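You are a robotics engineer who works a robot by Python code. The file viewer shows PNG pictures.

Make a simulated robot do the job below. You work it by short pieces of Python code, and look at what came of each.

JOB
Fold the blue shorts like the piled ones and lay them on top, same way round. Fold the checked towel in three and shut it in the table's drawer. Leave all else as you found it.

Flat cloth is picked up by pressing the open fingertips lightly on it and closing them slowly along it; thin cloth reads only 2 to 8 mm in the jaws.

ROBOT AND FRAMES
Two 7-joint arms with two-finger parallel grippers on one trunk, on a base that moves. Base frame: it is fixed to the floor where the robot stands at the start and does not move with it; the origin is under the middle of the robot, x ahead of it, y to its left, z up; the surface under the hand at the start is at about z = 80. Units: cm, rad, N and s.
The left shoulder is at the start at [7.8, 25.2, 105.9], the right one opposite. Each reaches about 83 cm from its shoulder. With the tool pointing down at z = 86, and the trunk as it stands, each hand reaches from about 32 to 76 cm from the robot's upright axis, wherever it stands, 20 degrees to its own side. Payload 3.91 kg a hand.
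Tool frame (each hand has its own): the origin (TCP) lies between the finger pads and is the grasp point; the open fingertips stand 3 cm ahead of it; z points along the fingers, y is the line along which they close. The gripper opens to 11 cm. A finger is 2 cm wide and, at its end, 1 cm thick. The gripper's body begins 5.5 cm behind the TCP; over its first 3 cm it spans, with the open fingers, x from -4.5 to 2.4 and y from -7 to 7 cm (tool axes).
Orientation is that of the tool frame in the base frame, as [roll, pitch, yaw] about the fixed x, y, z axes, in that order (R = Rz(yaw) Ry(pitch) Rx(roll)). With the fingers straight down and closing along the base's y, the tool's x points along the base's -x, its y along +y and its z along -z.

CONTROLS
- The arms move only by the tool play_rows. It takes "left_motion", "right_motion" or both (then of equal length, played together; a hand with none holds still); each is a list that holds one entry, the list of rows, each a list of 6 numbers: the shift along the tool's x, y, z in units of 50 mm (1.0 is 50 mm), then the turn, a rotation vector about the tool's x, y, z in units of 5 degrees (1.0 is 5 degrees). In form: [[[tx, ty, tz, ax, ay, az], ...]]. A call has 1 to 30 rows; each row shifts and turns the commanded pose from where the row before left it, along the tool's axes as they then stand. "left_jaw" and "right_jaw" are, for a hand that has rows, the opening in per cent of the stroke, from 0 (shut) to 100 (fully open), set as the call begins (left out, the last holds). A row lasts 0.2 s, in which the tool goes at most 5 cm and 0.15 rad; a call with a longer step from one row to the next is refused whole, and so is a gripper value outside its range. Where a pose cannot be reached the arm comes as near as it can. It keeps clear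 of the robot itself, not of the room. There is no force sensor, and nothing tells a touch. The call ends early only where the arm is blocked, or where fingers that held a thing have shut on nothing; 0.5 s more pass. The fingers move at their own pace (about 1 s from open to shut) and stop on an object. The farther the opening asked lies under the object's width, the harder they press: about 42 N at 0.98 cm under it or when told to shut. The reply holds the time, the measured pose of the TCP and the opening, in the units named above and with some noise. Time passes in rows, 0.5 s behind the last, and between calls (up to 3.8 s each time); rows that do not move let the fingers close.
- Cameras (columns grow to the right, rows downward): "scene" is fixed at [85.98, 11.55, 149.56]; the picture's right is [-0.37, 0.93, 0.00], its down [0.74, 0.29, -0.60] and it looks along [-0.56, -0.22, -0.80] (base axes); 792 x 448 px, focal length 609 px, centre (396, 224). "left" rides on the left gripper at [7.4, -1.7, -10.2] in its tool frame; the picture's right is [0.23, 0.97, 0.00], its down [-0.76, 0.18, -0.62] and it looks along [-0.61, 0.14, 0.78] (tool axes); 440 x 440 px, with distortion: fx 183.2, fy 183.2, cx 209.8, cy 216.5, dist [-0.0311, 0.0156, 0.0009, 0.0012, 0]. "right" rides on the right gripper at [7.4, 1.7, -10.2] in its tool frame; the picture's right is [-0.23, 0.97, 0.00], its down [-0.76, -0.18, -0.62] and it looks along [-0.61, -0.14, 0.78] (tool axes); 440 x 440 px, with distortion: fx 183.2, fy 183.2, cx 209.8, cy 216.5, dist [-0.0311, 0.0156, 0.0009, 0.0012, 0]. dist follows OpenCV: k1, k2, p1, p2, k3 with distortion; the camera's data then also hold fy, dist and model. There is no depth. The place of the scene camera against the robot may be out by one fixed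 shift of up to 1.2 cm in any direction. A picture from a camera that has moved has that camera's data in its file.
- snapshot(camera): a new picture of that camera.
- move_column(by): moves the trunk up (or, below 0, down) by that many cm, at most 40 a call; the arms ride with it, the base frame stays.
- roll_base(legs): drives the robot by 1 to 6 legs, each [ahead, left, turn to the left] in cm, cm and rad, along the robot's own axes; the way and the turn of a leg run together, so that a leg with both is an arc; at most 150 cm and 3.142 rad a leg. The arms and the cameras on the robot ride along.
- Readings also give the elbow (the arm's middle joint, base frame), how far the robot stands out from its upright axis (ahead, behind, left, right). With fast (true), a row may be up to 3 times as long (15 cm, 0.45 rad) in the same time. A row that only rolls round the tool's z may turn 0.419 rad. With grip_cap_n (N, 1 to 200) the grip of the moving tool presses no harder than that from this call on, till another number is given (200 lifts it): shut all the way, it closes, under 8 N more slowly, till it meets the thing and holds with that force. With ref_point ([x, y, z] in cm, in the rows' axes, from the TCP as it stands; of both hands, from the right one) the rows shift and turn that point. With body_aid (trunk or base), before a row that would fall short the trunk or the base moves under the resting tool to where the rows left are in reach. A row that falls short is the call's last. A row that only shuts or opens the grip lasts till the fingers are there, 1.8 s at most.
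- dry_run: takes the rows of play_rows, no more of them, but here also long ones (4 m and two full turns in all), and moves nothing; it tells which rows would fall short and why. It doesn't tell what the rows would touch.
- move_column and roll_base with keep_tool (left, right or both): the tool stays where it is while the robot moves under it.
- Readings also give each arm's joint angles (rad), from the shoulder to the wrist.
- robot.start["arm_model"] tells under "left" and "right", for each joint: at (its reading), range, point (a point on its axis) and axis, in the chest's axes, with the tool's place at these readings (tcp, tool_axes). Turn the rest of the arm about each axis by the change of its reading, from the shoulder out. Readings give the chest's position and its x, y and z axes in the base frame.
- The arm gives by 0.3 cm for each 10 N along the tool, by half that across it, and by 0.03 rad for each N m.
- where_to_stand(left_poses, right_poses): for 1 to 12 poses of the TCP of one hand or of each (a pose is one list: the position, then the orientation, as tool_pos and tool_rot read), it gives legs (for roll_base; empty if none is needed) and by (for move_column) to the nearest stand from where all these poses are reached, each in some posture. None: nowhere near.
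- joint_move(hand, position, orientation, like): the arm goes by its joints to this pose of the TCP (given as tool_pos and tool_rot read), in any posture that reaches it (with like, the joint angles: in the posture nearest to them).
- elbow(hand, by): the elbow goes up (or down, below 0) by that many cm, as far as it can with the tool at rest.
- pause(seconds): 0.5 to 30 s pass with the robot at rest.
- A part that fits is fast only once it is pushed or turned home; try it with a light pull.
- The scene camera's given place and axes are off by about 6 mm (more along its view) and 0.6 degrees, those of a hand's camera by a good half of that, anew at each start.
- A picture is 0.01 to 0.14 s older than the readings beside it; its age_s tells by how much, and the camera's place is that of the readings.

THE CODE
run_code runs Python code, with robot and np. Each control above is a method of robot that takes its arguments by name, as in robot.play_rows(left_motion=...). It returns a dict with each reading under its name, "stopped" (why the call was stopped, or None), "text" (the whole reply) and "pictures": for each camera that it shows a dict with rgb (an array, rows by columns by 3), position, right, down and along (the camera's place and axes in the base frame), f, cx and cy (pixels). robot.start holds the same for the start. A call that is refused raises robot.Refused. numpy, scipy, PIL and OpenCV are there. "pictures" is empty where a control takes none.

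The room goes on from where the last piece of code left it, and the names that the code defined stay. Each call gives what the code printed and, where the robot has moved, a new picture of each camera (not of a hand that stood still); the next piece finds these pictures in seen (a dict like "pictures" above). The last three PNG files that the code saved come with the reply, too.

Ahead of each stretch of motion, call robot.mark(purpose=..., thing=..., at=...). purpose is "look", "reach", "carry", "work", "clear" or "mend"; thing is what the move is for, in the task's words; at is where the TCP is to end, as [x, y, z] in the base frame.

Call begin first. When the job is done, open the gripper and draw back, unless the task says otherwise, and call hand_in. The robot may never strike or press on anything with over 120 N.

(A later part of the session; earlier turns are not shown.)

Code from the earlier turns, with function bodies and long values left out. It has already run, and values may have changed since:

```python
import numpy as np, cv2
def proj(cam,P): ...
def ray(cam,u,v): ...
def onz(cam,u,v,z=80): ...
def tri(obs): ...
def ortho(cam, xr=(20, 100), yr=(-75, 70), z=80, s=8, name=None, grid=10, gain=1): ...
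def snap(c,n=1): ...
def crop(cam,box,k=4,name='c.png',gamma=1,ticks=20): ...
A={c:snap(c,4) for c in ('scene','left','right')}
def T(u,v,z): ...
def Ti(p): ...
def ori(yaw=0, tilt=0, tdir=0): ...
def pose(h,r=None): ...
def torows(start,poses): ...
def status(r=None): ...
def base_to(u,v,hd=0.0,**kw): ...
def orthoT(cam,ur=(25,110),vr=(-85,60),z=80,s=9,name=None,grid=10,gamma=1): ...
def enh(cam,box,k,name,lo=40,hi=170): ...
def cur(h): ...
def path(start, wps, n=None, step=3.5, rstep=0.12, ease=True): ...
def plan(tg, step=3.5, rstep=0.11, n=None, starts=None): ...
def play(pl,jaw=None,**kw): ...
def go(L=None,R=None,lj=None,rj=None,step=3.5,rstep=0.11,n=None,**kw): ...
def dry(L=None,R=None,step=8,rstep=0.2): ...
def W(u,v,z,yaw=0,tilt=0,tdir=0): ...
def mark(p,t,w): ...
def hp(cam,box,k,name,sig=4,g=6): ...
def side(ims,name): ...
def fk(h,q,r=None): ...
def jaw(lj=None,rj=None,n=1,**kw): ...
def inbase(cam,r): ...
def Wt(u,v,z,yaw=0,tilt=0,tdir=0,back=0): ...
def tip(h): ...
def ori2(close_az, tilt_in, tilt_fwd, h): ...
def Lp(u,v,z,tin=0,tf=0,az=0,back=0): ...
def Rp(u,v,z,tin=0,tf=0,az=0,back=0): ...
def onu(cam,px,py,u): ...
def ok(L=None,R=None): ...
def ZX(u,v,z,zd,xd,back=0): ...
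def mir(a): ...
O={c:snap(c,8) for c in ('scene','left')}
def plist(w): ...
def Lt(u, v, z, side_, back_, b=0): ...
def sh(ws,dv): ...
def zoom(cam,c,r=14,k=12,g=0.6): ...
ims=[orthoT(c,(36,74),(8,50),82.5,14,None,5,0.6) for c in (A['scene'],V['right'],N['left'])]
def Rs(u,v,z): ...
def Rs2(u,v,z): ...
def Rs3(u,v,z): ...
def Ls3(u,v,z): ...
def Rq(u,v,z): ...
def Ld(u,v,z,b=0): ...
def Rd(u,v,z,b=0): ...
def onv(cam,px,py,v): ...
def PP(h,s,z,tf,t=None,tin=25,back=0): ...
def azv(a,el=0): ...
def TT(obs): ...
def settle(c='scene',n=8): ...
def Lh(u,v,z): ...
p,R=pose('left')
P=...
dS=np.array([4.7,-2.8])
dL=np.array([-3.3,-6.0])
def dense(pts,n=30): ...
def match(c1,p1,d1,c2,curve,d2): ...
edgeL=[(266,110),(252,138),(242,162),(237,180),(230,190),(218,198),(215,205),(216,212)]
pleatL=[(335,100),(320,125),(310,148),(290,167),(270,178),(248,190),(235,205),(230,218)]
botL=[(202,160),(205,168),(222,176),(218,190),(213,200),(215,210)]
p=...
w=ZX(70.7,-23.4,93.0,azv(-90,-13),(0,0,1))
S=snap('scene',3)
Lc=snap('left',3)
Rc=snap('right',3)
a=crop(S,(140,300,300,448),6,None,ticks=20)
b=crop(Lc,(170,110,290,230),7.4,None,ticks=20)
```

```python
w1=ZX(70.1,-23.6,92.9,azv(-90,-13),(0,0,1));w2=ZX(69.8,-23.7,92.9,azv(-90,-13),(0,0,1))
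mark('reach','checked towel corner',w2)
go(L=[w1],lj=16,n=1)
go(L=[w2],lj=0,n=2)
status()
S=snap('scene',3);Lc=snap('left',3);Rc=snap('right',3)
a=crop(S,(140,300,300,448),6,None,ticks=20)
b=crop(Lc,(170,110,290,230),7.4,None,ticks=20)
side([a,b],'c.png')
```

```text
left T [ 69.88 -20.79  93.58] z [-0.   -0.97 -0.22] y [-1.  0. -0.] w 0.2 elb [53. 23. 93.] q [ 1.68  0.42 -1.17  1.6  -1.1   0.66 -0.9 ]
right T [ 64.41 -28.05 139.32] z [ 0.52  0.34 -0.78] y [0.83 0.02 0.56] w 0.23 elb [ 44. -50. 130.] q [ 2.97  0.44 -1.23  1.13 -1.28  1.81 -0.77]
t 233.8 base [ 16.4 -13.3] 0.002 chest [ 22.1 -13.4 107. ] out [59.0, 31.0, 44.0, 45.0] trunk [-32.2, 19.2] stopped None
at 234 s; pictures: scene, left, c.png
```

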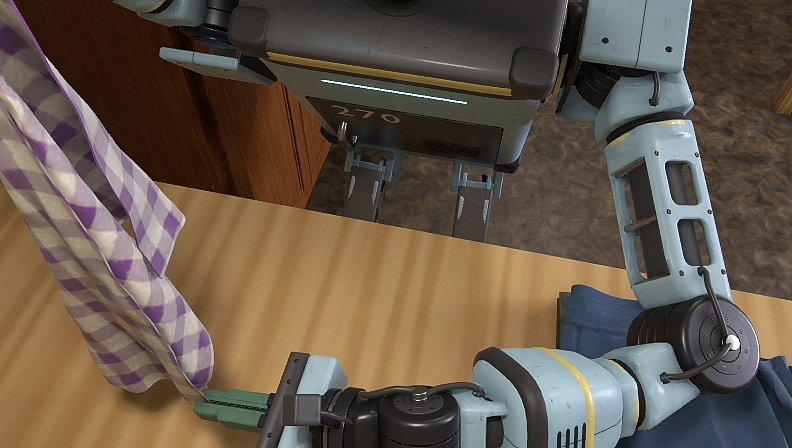

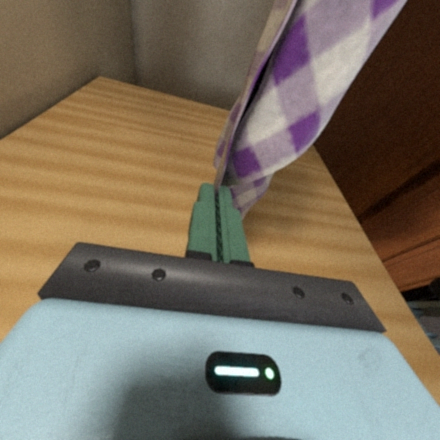

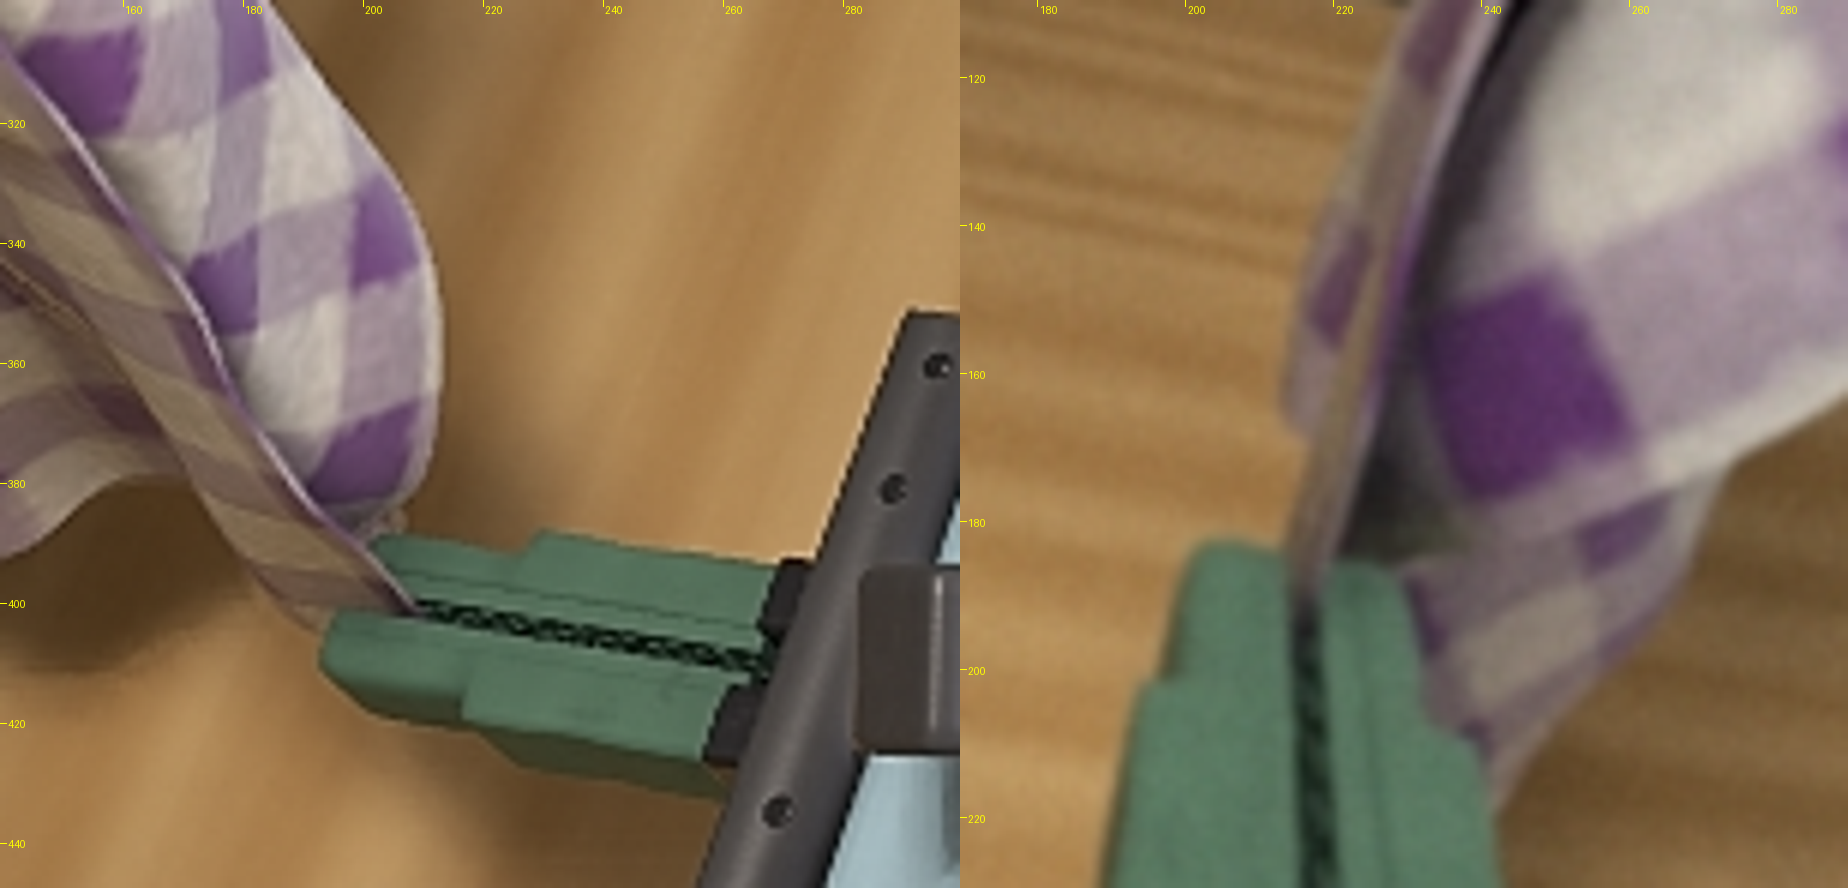

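```python
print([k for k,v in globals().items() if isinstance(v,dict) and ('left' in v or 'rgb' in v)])
ims=[crop(c,(0,0,440,440),1.5,None,gamma=0.6,ticks=40) for c in (A['left'],P['left'],O['left'])]
side(ims,'c.png')
for c in (A['left'],P['left'],O['left']): print(Ti(c['position']).round(1),Ti(c['along']).round(2))
s0=robot.start['pictures']
side([crop(s0[k],(0,0,440,440),1.8,None,gamma=0.6,ticks=40) for k in ('left','right')],'d.png')
crop(s0['scene'],(0,0,792,448),1.8,'e.png',gamma=0.7,ticks=50)
```

```text
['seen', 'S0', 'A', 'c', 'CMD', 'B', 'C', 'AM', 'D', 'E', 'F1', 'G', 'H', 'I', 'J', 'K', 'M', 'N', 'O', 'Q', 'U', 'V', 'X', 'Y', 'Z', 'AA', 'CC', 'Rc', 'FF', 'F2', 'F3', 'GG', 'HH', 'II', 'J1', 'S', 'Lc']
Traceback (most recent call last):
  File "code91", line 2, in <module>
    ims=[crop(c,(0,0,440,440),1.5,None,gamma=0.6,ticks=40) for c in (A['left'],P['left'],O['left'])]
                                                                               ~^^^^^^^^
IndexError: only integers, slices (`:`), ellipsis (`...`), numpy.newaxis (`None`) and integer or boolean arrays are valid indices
at 234 s; pictures: none, as the robot has not moved
```

```python
hd=T(31,32,70)
for k in ['S0','A','B','C','AM','D','E','F1','G','H','I','J','K','M','N','O','Q','U','V','X','Y','Z','AA','CC','FF','F2','F3','GG','HH','II','J1']:
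    d=globals()[k]
    for h in ('left','right'):
        if h in d and isinstance(d[h],dict) and 'rgb' in d[h]:
            c=d[h];px=proj(c,hd)
            if 0<px[0]<440 and 0<px[1]<300 and Ti(c['position'])[0]<45: print(k,h,Ti(c['position']).round(0),px.round(0))
ims=[crop(c,(0,0,440,440),2,None,gamma=0.6,ticks=40) for c in (A['left'],O['left'])]
side(ims,'c.png')
s0=robot.start['pictures']
side([crop(s0[k],(0,0,440,440),2,None,gamma=0.6,ticks=40) for k in ('left','right')],'d.png')
for c in (A['left'],O['left'],s0['left'],s0['right']): print(Ti(c['position']).round(1),Ti(c['along']).round(2))
```

```text
S0 left [ 40.   2. 117.] [382.  23.]
A left [ 40.   2. 117.] [382.  23.]
E left [ 44.   8. 147.] [306. 292.]
E right [ 44. -40. 147.] [54. 23.]
O left [ 41.  -7. 103.] [364. 231.]
V left [ 45.  13. 115.] [405.  10.]
X left [ 45.  13. 115.] [405.  10.]
[ 39.9   2.2 116.6] [ 0.62  0.05 -0.78]
[ 41.1  -6.7 102.7] [ 0.26  0.31 -0.91]
[ 39.9   2.2 116.6] [ 0.62  0.05 -0.78]
[ 24.2 -16.3 116.8] [ 0.57 -0.23 -0.79]
at 234 s; pictures: c.png, d.png
```

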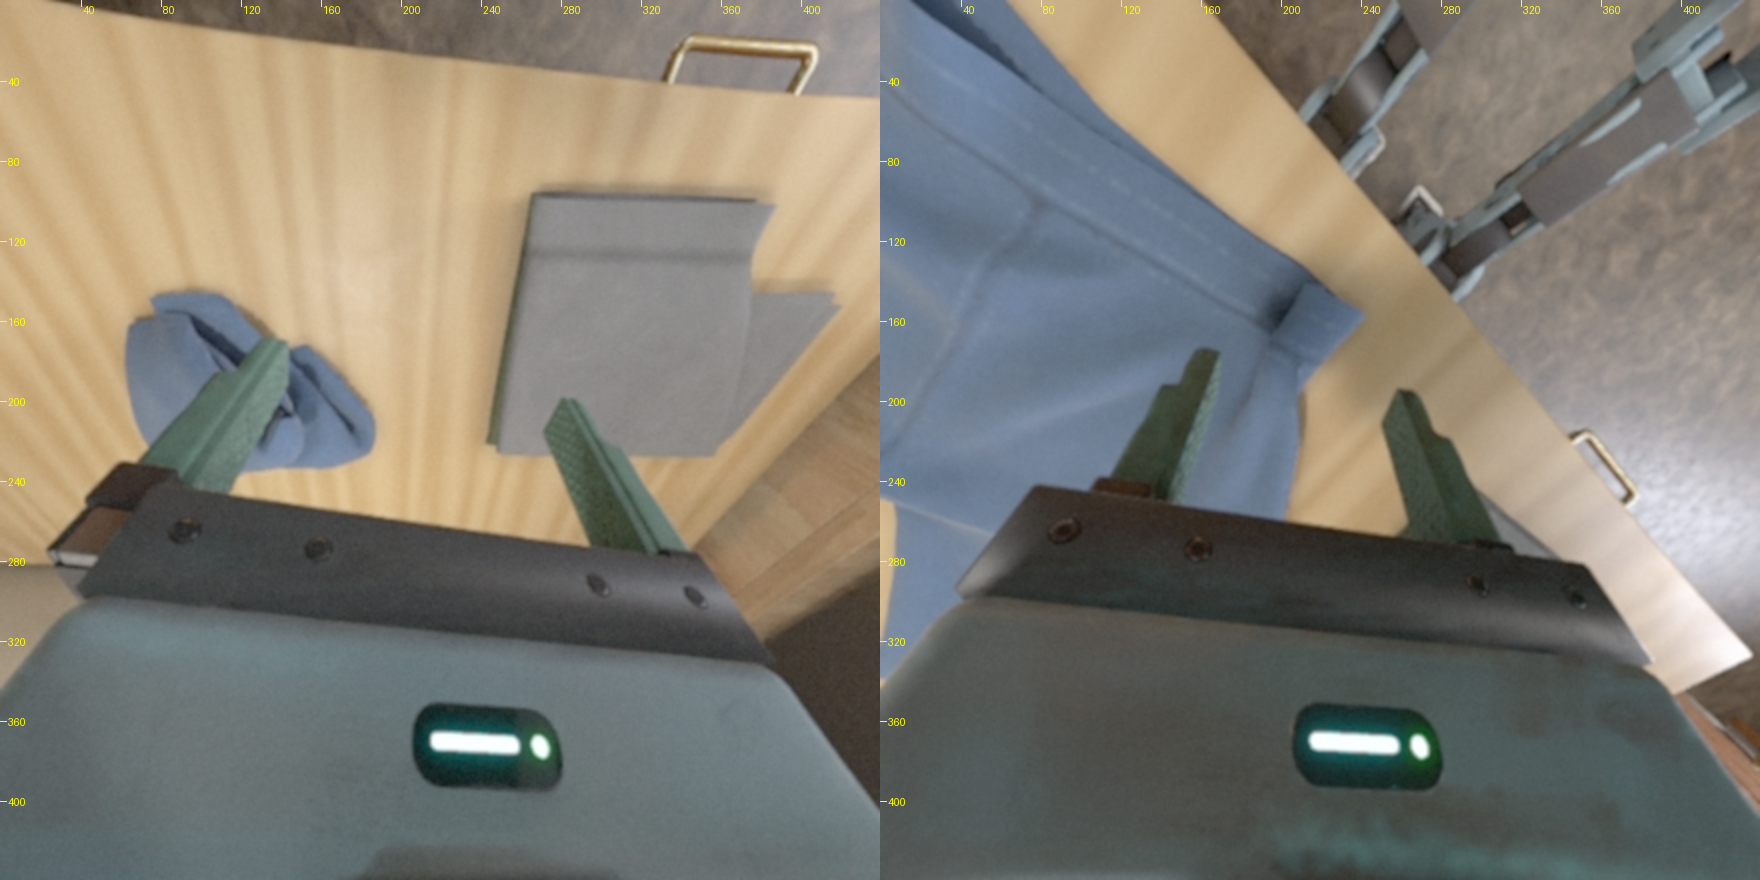

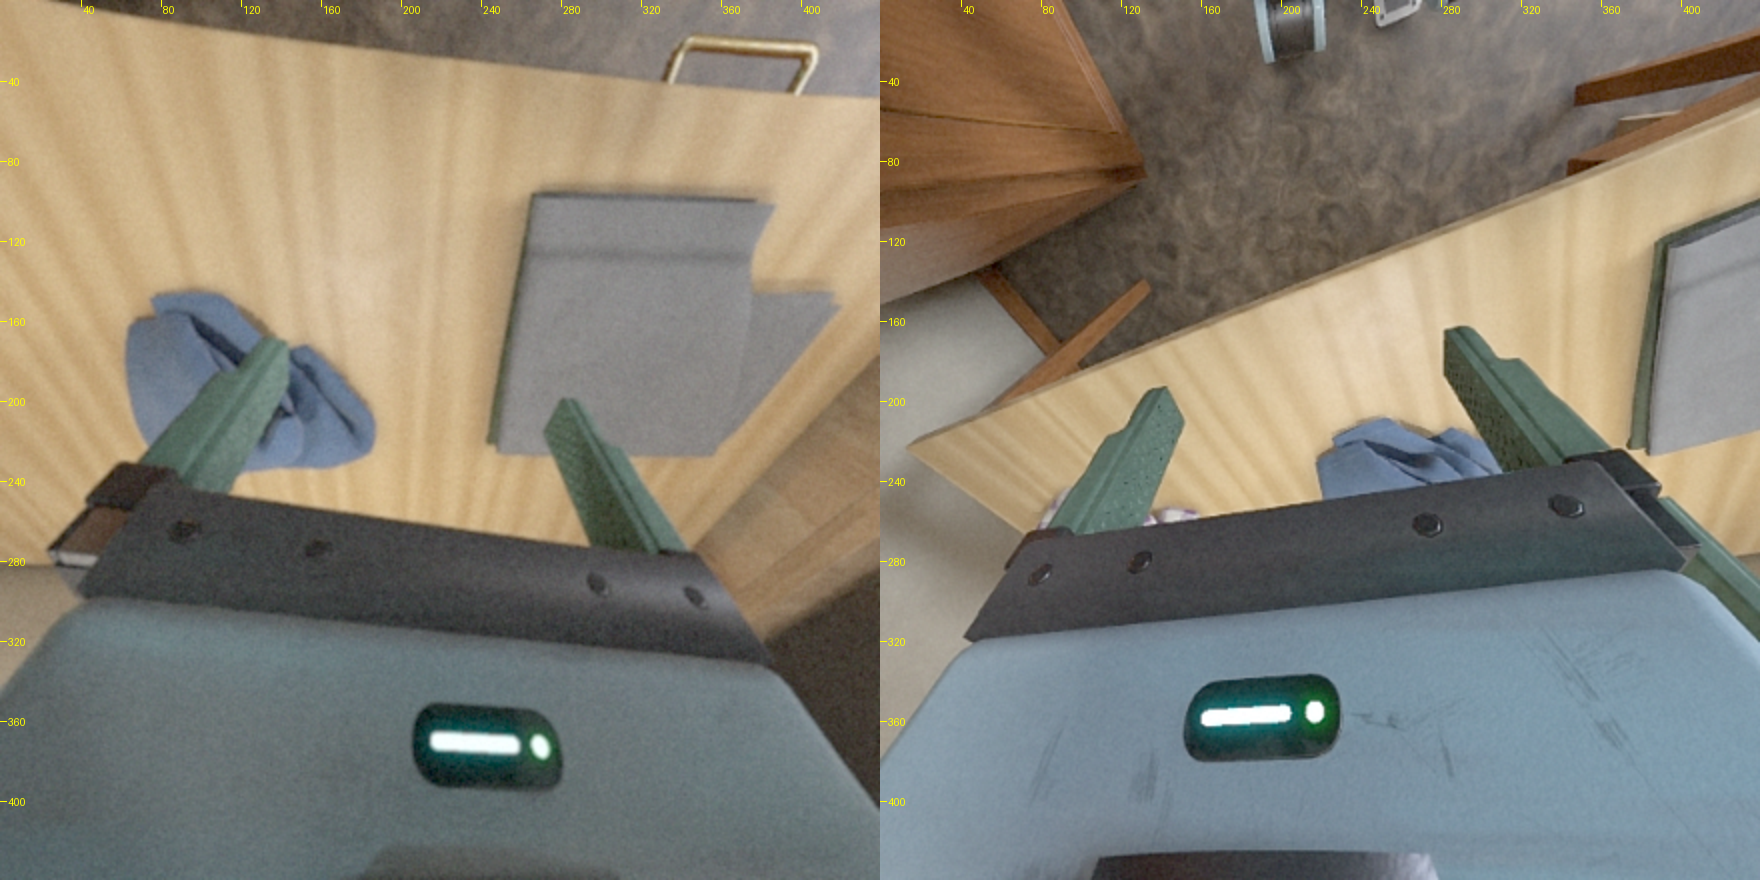

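```python
print(TT([(A['left'],344,21),(O['left'],352,216)]),TT([(A['left'],405,24),(O['left'],376,247)]))
a=crop(s0['right'],(320,0,440,110),7,None,gamma=0.6)
b=crop(O['left'],(330,190,440,400),4,None,gamma=0.6)
side([a,b],'c.png')
c=s0['right']
for px in [(348,47),(440,20),(345,82),(440,42),(370,60),(405,57),(368,72)]:
    print(px,[Ti(onz(c,*px,z)).round(0) for z in (0,60,70,77)])
```

```text
(array([31.6, 24.2, 72.4]), [0.04, 0.04]) (array([31.8, 33.9, 73.1]), [0.23, 0.23])
(348, 47) [array([38., 47.,  0.]), array([31., 15., 60.]), array([30.,  9., 70.]), array([29.,  5., 77.])]
(440, 20) [array([44., 81.,  0.]), array([34., 31., 60.]), array([32., 23., 70.]), array([31., 17., 77.])]
(345, 82) [array([52., 47.,  0.]), array([38., 14., 60.]), array([35.,  9., 70.]), array([34.,  5., 77.])]
(440, 42) [array([52., 84.,  0.]), array([38., 33., 60.]), array([35., 24., 70.]), array([34., 18., 77.])]
(370, 60) [array([47., 57.,  0.]), array([35., 19., 60.]), array([33., 13., 70.]), array([32.,  9., 77.])]
(405, 57) [array([52., 72.,  0.]), array([38., 27., 60.]), array([35., 19., 70.]), array([34., 14., 77.])]
(368, 72) [array([52., 57., -0.]), array([38., 19., 60.]), array([35., 13., 70.]), array([34.,  9., 77.])]
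at 234 s; pictures: c.png
```

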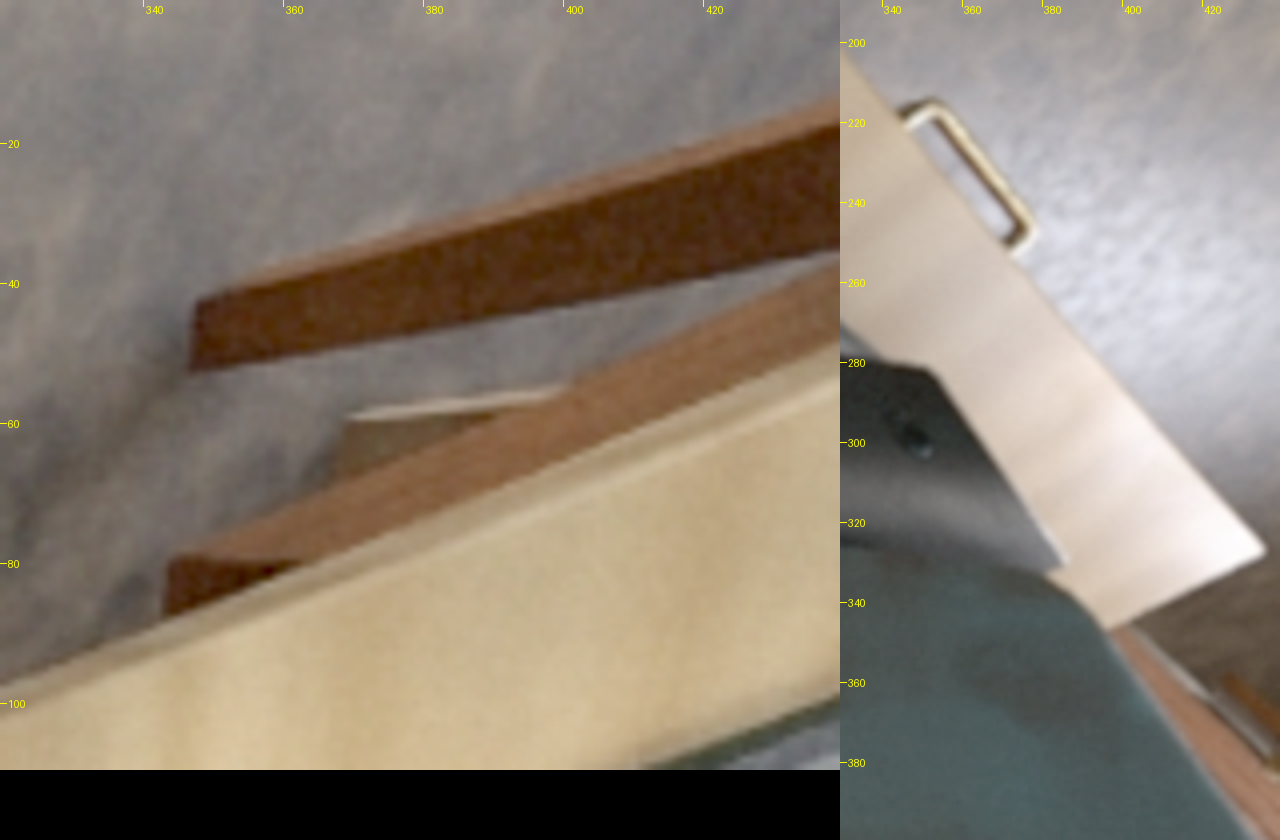

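```python
Ls=[ZX(69,-12,99,(0.15,-0.8,-0.58),(0,-0.6,0.8)),Wt(68,2,118,90,30,-30)]
for ry in (10,30,45):
    Rs=[Wt(67,-32,131,-35,36,25),Wt(68,-40,118,ry,30,15)]
    print(ry,ok(L=Ls,R=Rs))
    L2=Ls+[Wt(86,3,115,90,40,-10),Wt(80,3,109,90,40,-10),Wt(58,3,88,90,15,-20),Wt(52,3,85,90,5,-20)]
    R2=Rs+[Wt(86,-40,115,ry,40,10),Wt(80,-40,109,ry,40,10),Wt(58,-40,87,ry,25,40),Wt(52,-40,81.5,ry,25,60)]
    print('  lay',ok(L=L2,R=R2))
```

```text
10 True
  lay True
30 True
28 right hand would fall short: row 17, 18 (row 17: joint 7 at its end (1 is at the shoulder); short by 1.4 cm and 0.017 rad; another posture of the arm reaches the last pose; with body_aid the robot looks for a place from which the rows are in reach)
  lay False
45 True
28 right hand would fall short: row 16, 17, 18, 19, 20, 21 (row 16: joint 7 at its end (1 is at the shoulder); short by 4.2 cm and 0.052 rad; another posture of the arm reaches the last pose; with body_aid the robot looks for a place from which the rows are in reach)
  lay False
at 234 s; pictures: scene
```

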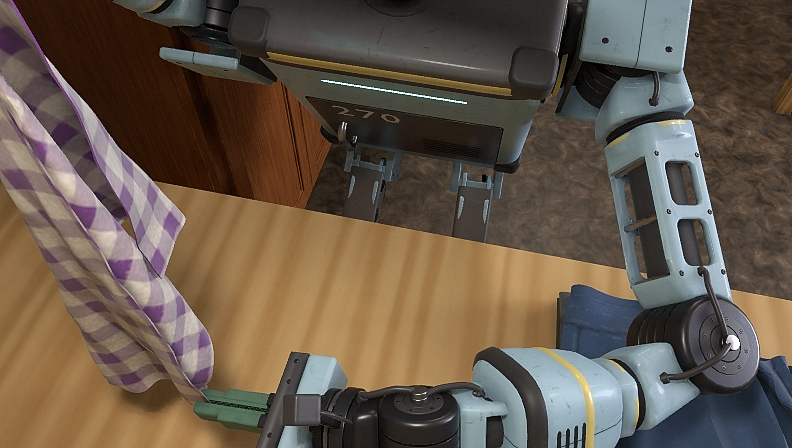

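```python
Ls=[ZX(69,-12,100,(0.15,-0.8,-0.58),(0,-0.6,0.8)),Wt(68,2,118,90,30,-30)]
Rs=[Wt(67,-32,131,-35,36,25),Wt(68,-40,118,12,30,15)]
pl=plan({'left':Ls,'right':Rs},step=3.0,rstep=0.10)
tp=lambda w: Ti(w[0]+3*w[1][:,2])
print([round(float(np.linalg.norm(tp(a)-tp(b))),1) for a,b in zip(pl['left'],pl['right'])])
mark('work','spread the checked towel',Ls[-1])
play(pl);status();settle(n=8)
S=snap('scene',2);Lc=snap('left',2);Rc=snap('right',2)
crop(S,(0,0,792,448),1.6,'s.png',ticks=50)
side([crop(c,(0,0,440,440),2,None,ticks=40) for c in (Lc,Rc)],'c.png')
```

```text
[44.2, 43.7, 42.9, 42.0, 41.0, 40.0, 39.0, 38.1, 37.2, 36.6, 36.0, 35.6, 35.3, 35.5, 36.1, 37.3, 39.2, 40.9, 42.0]
left T [ 66.69   2.7  120.69] z [ 0.43 -0.25 -0.87] y [-0.9  -0.06 -0.43] w 0.2 elb [ 47.  31. 121.] q [ 2.71  0.7  -1.35  1.7  -1.32  1.64 -0.46]
right T [ 66.51 -40.41 120.54] z [ 0.48  0.13 -0.87] y [-0.21  0.98  0.03] w 0.23 elb [ 44. -63. 117.] q [ 2.61  0.88 -1.19  1.74 -1.44  1.82 -2.44]
t 238.6 base [ 16.4 -13.3] 0.002 chest [ 22.2 -13.4 107. ] out [53.0, 31.0, 52.0, 57.0] trunk [-32.2, 19.2] stopped None
59.9 56.6 37.1 45.5 37.9 47.4 10.9
at 241 s; pictures: scene, right, left, s.png, c.png
```

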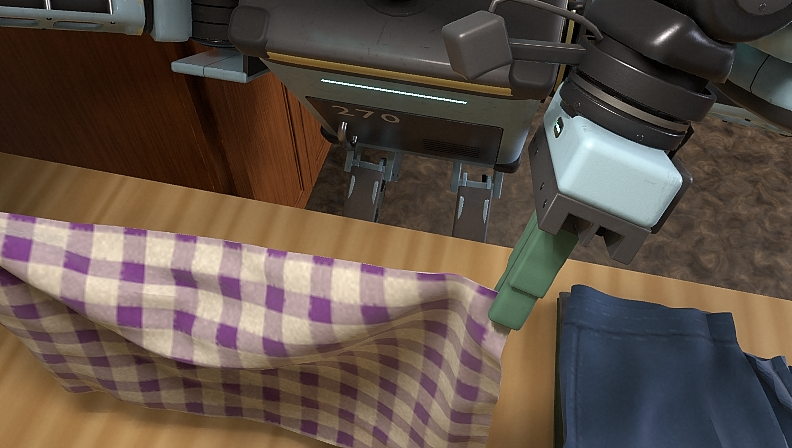

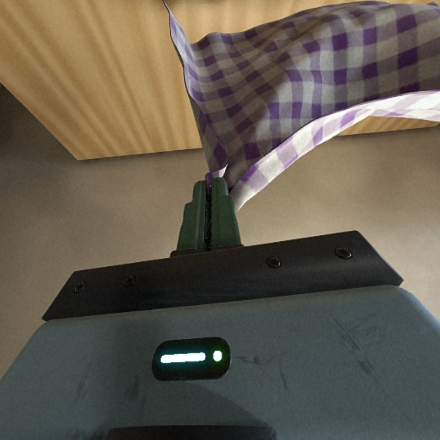

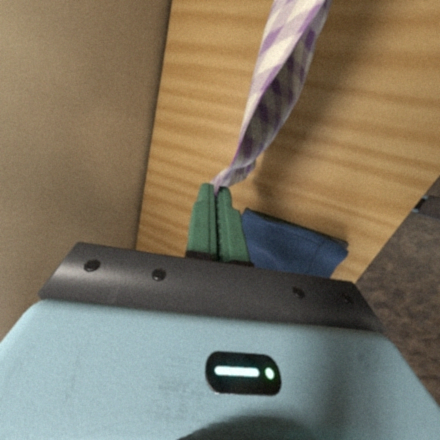

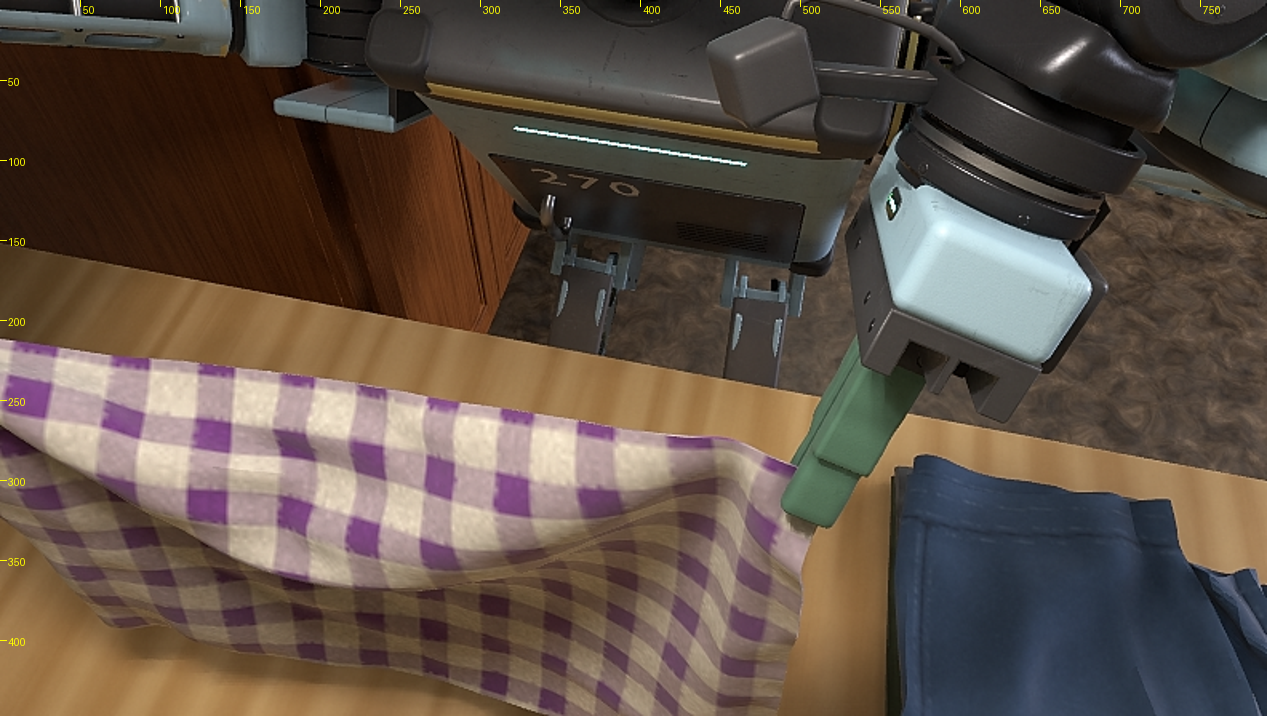

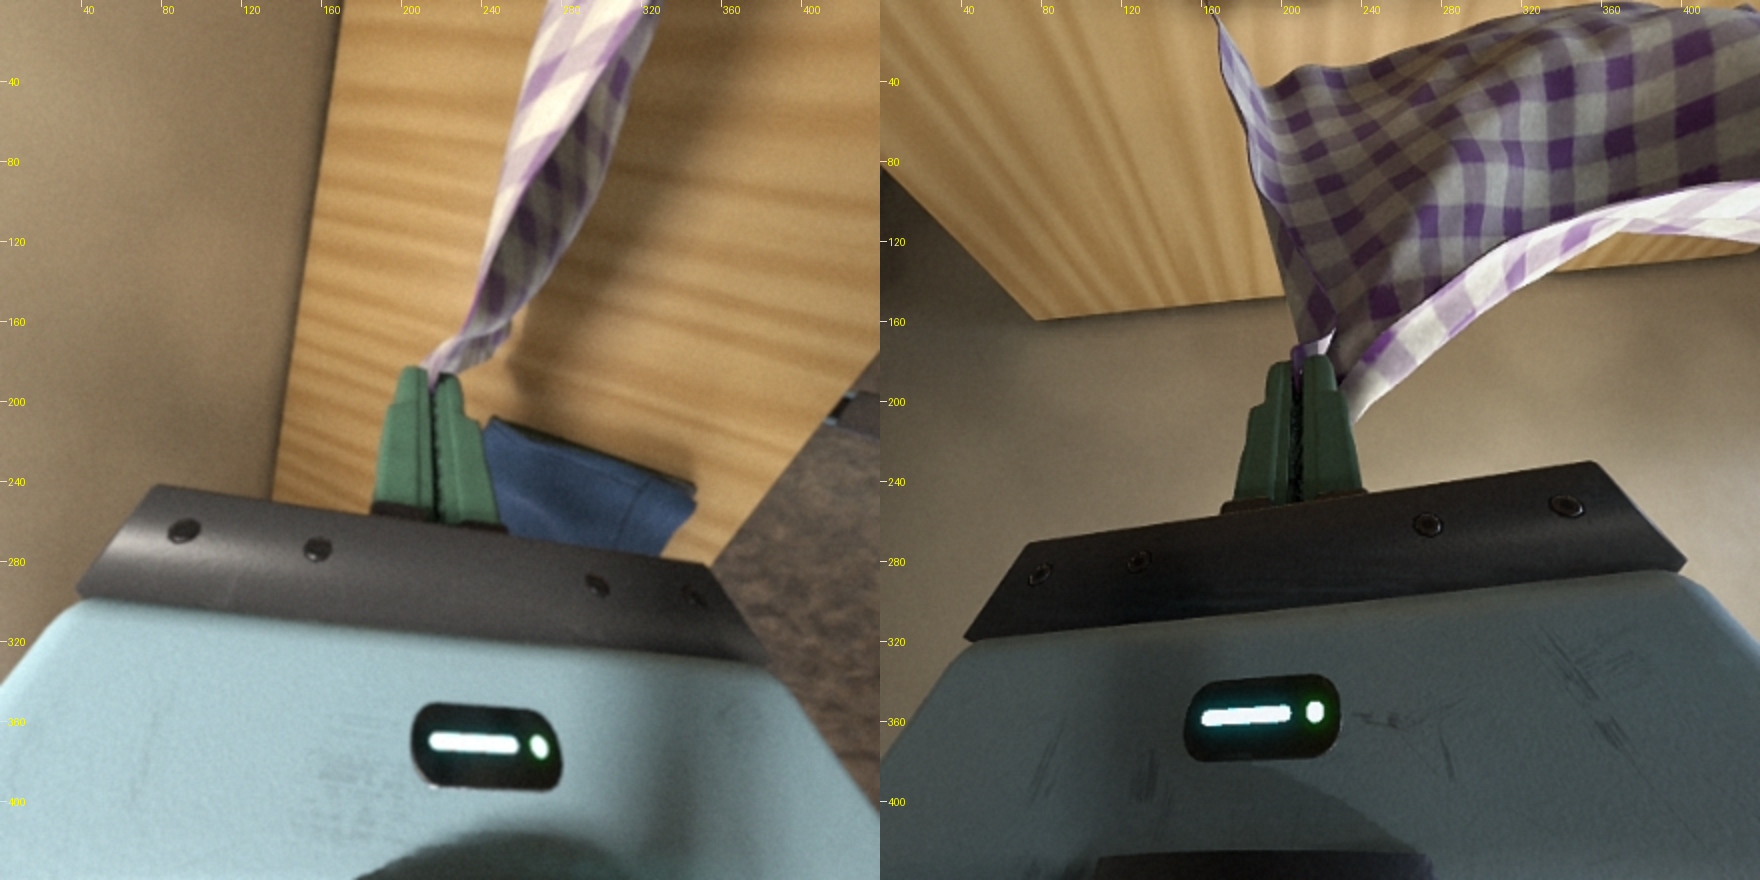

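```python
settle(n=5)
S=snap('scene',3);Lc=snap('left',3);Rc=snap('right',3)
a=crop(S,(0,200,260,448),3.6,None,gamma=0.8);b=crop(Rc,(130,0,330,230),3.9,None,gamma=0.6)
side([a,b],'c.png')
crop(Lc,(170,0,350,220),4,'d.png',gamma=0.8)
print(TT([(S,65,391),(Rc,166,5)]))
```

```text
2.2 2.2 2.4 2.3 (array([ 69.1, -42.8,  83.4]), [0.92, 0.92])
at 241 s; pictures: c.png, d.png
```

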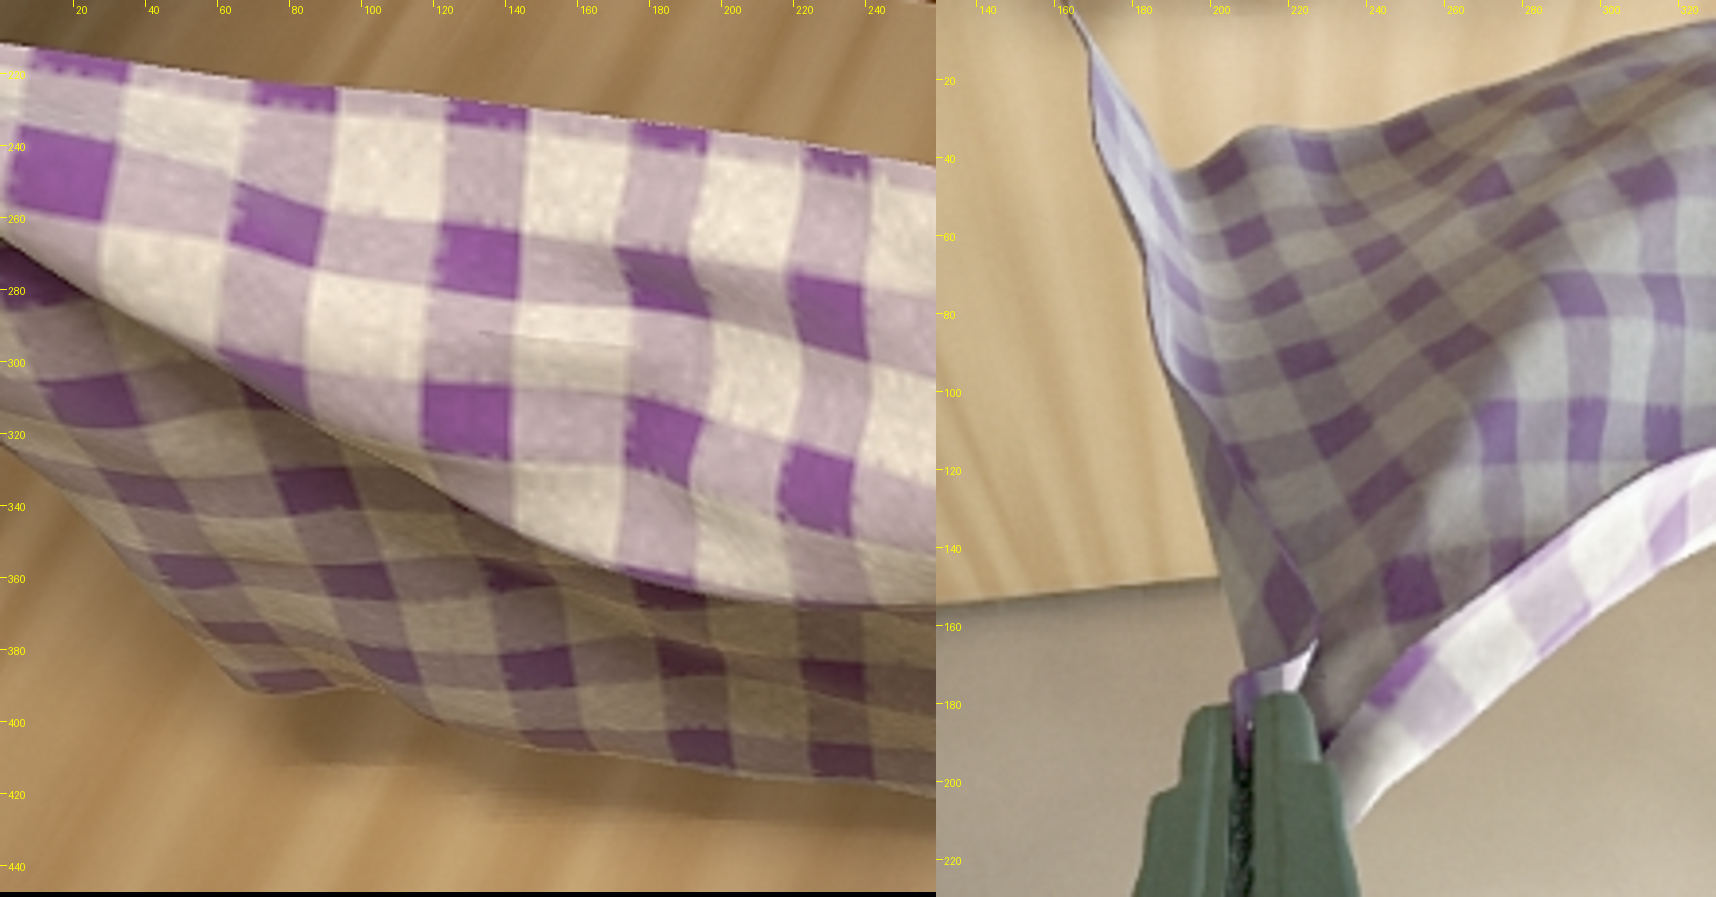

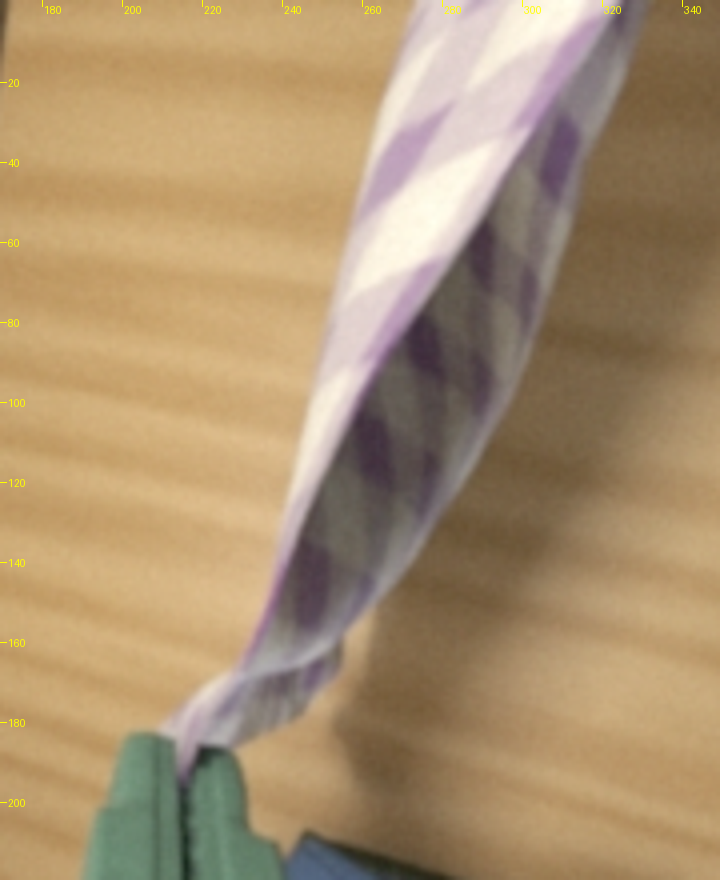

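```python
for z in (110,100,90,84): print(z,proj(Lc,T(68,2,z)).round(0),proj(Rc,T(68,-40,z)).round(0))
for (y,t) in [(30,40),(30,60),(40,50),(40,65),(50,50),(50,65),(60,60),(60,75)]:
    print(y,t,[ok(R=[Wt(u,-40,118,y,t,y)]) for u in (72,84)])
```

```text
110 [234. 179.] [198. 121.]
100 [248. 174.] [189.  63.]
90 [256. 171.] [183.  23.]
84 [260. 169.] [180.   3.]
6 right hand would fall short: row 5, 6 (row 5: joint 7 at its end (1 is at the shoulder); short by 0.8 cm and 0.017 rad; another posture of the arm reaches the last pose; with body_aid the robot looks for a place from which the rows are in reach)
30 40 [True, False]
30 60 [True, True]
7 right hand would fall short: row 5, 6, 7 (row 5: joint 7 at its end (1 is at the shoulder); short by 0.8 cm and 0.035 rad; another posture of the arm reaches the last pose; with body_aid the robot looks for a place from which the rows are in reach)
40 50 [True, False]
8 right hand would fall short: row 6, 7, 8 (row 6: joint 7 at its end (1 is at the shoulder); short by 1.0 cm and 0.052 rad; another posture of the arm reaches the last pose; with body_aid the robot looks for a place from which the rows are in reach)
40 65 [True, False]
8 right hand would fall short: row 7 (row 7: joint 7 at its end (1 is at the shoulder); short by 0.5 cm and 0.087 rad; another posture of the arm reaches the last pose; with body_aid the robot looks for a place from which the rows are in reach)
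8 right hand would fall short: row 5, 6, 7, 8 (row 5: joint 7 at its end (1 is at the shoulder); short by 1.5 cm and 0.07 rad; another posture of the arm reaches the last pose; with body_aid the robot looks for a place from which the rows are in reach)
50 50 [False, False]
10 right hand would fall short: row 8, 9 (row 8: joint 7 at its end (1 is at the shoulder); short by 0.4 cm and 0.087 rad; another posture of the arm reaches the last pose; with body_aid the robot looks for a place from which the rows are in reach)
10 right hand would fall short: row 6, 7, 8, 9, 10 (row 6: joint 7 at its end (1 is at the shoulder); short by 0.5 cm and 0.017 rad; another posture of the arm reaches the last pose; with body_aid the robot looks for a place from which the rows are in reach)
50 65 [False, False]
10 right hand would fall short: row 7, 8, 9 (row 7: joint 7 at its end (1 is at the shoulder); short by 0.5 cm and 0.105 rad; another posture of the arm reaches the last pose; with body_aid the robot looks for a place from which the rows are in reach)
10 right hand would fall short: row 6, 7, 8, 9, 10 (row 6: joint 7 at its end (1 is at the shoulder); short by 1.8 cm and 0.105 rad; another posture of the arm reaches the last pose; with body_aid the robot looks for a place from which the rows are in reach)
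60 60 [False, False]
12 right hand would fall short: row 8, 9, 10, 11 (row 8: joint 7 at its end (1 is at the shoulder); short by 0.4 cm and 0.087 rad; another posture of the arm reaches the last pose; with body_aid the robot looks for a place from which the rows are in reach)
12 right hand would fall short: row 7, 8, 9, 10, 11, 12 (row 7: joint 7 at its end (1 is at the shoulder); short by 1.5 cm and 0.105 rad; another posture of the arm reaches the last pose; with body_aid the robot looks for a place from which the rows are in reach)
60 75 [False, False]
at 241 s; pictures: scene
```

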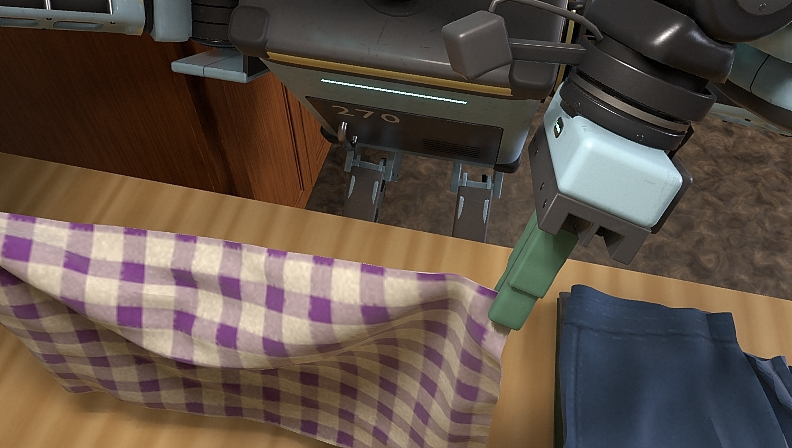

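```python
Ls=[Wt(84,2,118,90,40,-20)];Rs=[Wt(81,-42.3,118,32,58,32)]
if ok(L=Ls,R=Rs):
    mark('carry','checked towel',Ls[-1])
    go(L=Ls,R=Rs,step=2.5);status();settle('right',n=8)
    Lc=snap('left',2);Rc=snap('right',2)
    side([crop(c,(0,0,440,440),2,None,ticks=40,gamma=0.7) for c in (Lc,Rc)],'c.png')
    for z in (110,100,90,84): print(z,proj(Lc,T(84,2,z)).round(0),proj(Rc,T(81,-42.3,z)).round(0))
```

```text
7 right hand would fall short: row 7 (row 7: joint 7 at its end (1 is at the shoulder); short by 0.7 cm and 0.035 rad; another posture of the arm reaches the last pose; with body_aid the robot looks for a place from which the rows are in reach)
at 241 s; pictures: scene
```

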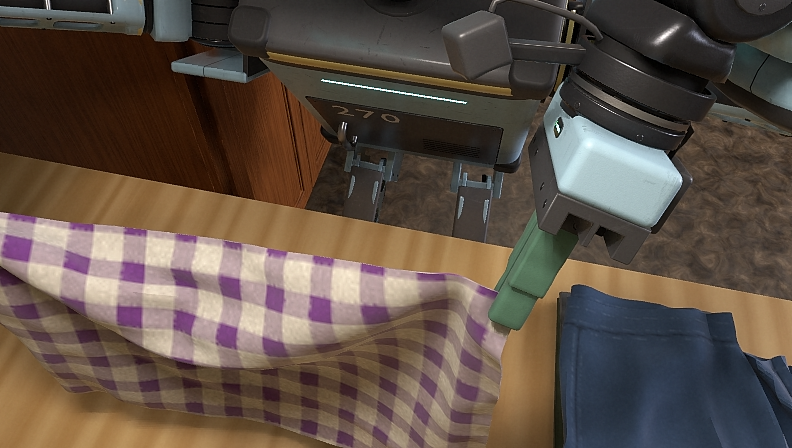

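```python
Ls=[Wt(84,2,118,90,40,-20)];Rs=[Wt(81,-42.3,118,26,58,26)]
if ok(L=Ls,R=Rs):
    mark('carry','checked towel',Ls[-1])
    go(L=Ls,R=Rs,step=2.5);status();settle('right',n=8)
    Lc=snap('left',2);Rc=snap('right',2)
    side([crop(c,(0,0,440,440),2,None,ticks=40,gamma=0.7) for c in (Lc,Rc)],'c.png')
    for z in (110,100,90,84): print(z,proj(Lc,T(84,2,z)).round(0),proj(Rc,T(81,-42.3,z)).round(0))
```

```text
left T [ 82.21   2.61 120.36] z [ 0.6  -0.22 -0.77] y [-0.79 -0.07 -0.6 ] w 0.2 elb [ 51.  25. 120.] q [ 2.6   0.5  -1.41  1.25 -1.6   1.43 -0.77]
right T [ 78.67 -43.55 119.54] z [ 0.77  0.37 -0.53] y [-0.44  0.9  -0.  ] w 0.23 elb [ 44. -65. 112.] q [ 2.35  0.99 -1.13  1.63 -1.64  1.19 -2.9 ]
t 243.5 base [ 16.4 -13.3] 0.002 chest [ 22.1 -13.4 107. ] out [69.0, 31.0, 46.0, 59.0] trunk [-32.2, 19.2] stopped None
63.6 78.5 75.6 53.3 38.6 51.8 22.7 110 [246. 183.] [192.  89.]
100 [269. 179.] [164. -59.]
90 [282. 177.] [ 103. -393.]
84 [288. 177.] [  -3. -978.]
at 246 s; pictures: scene, right, left, c.png
```

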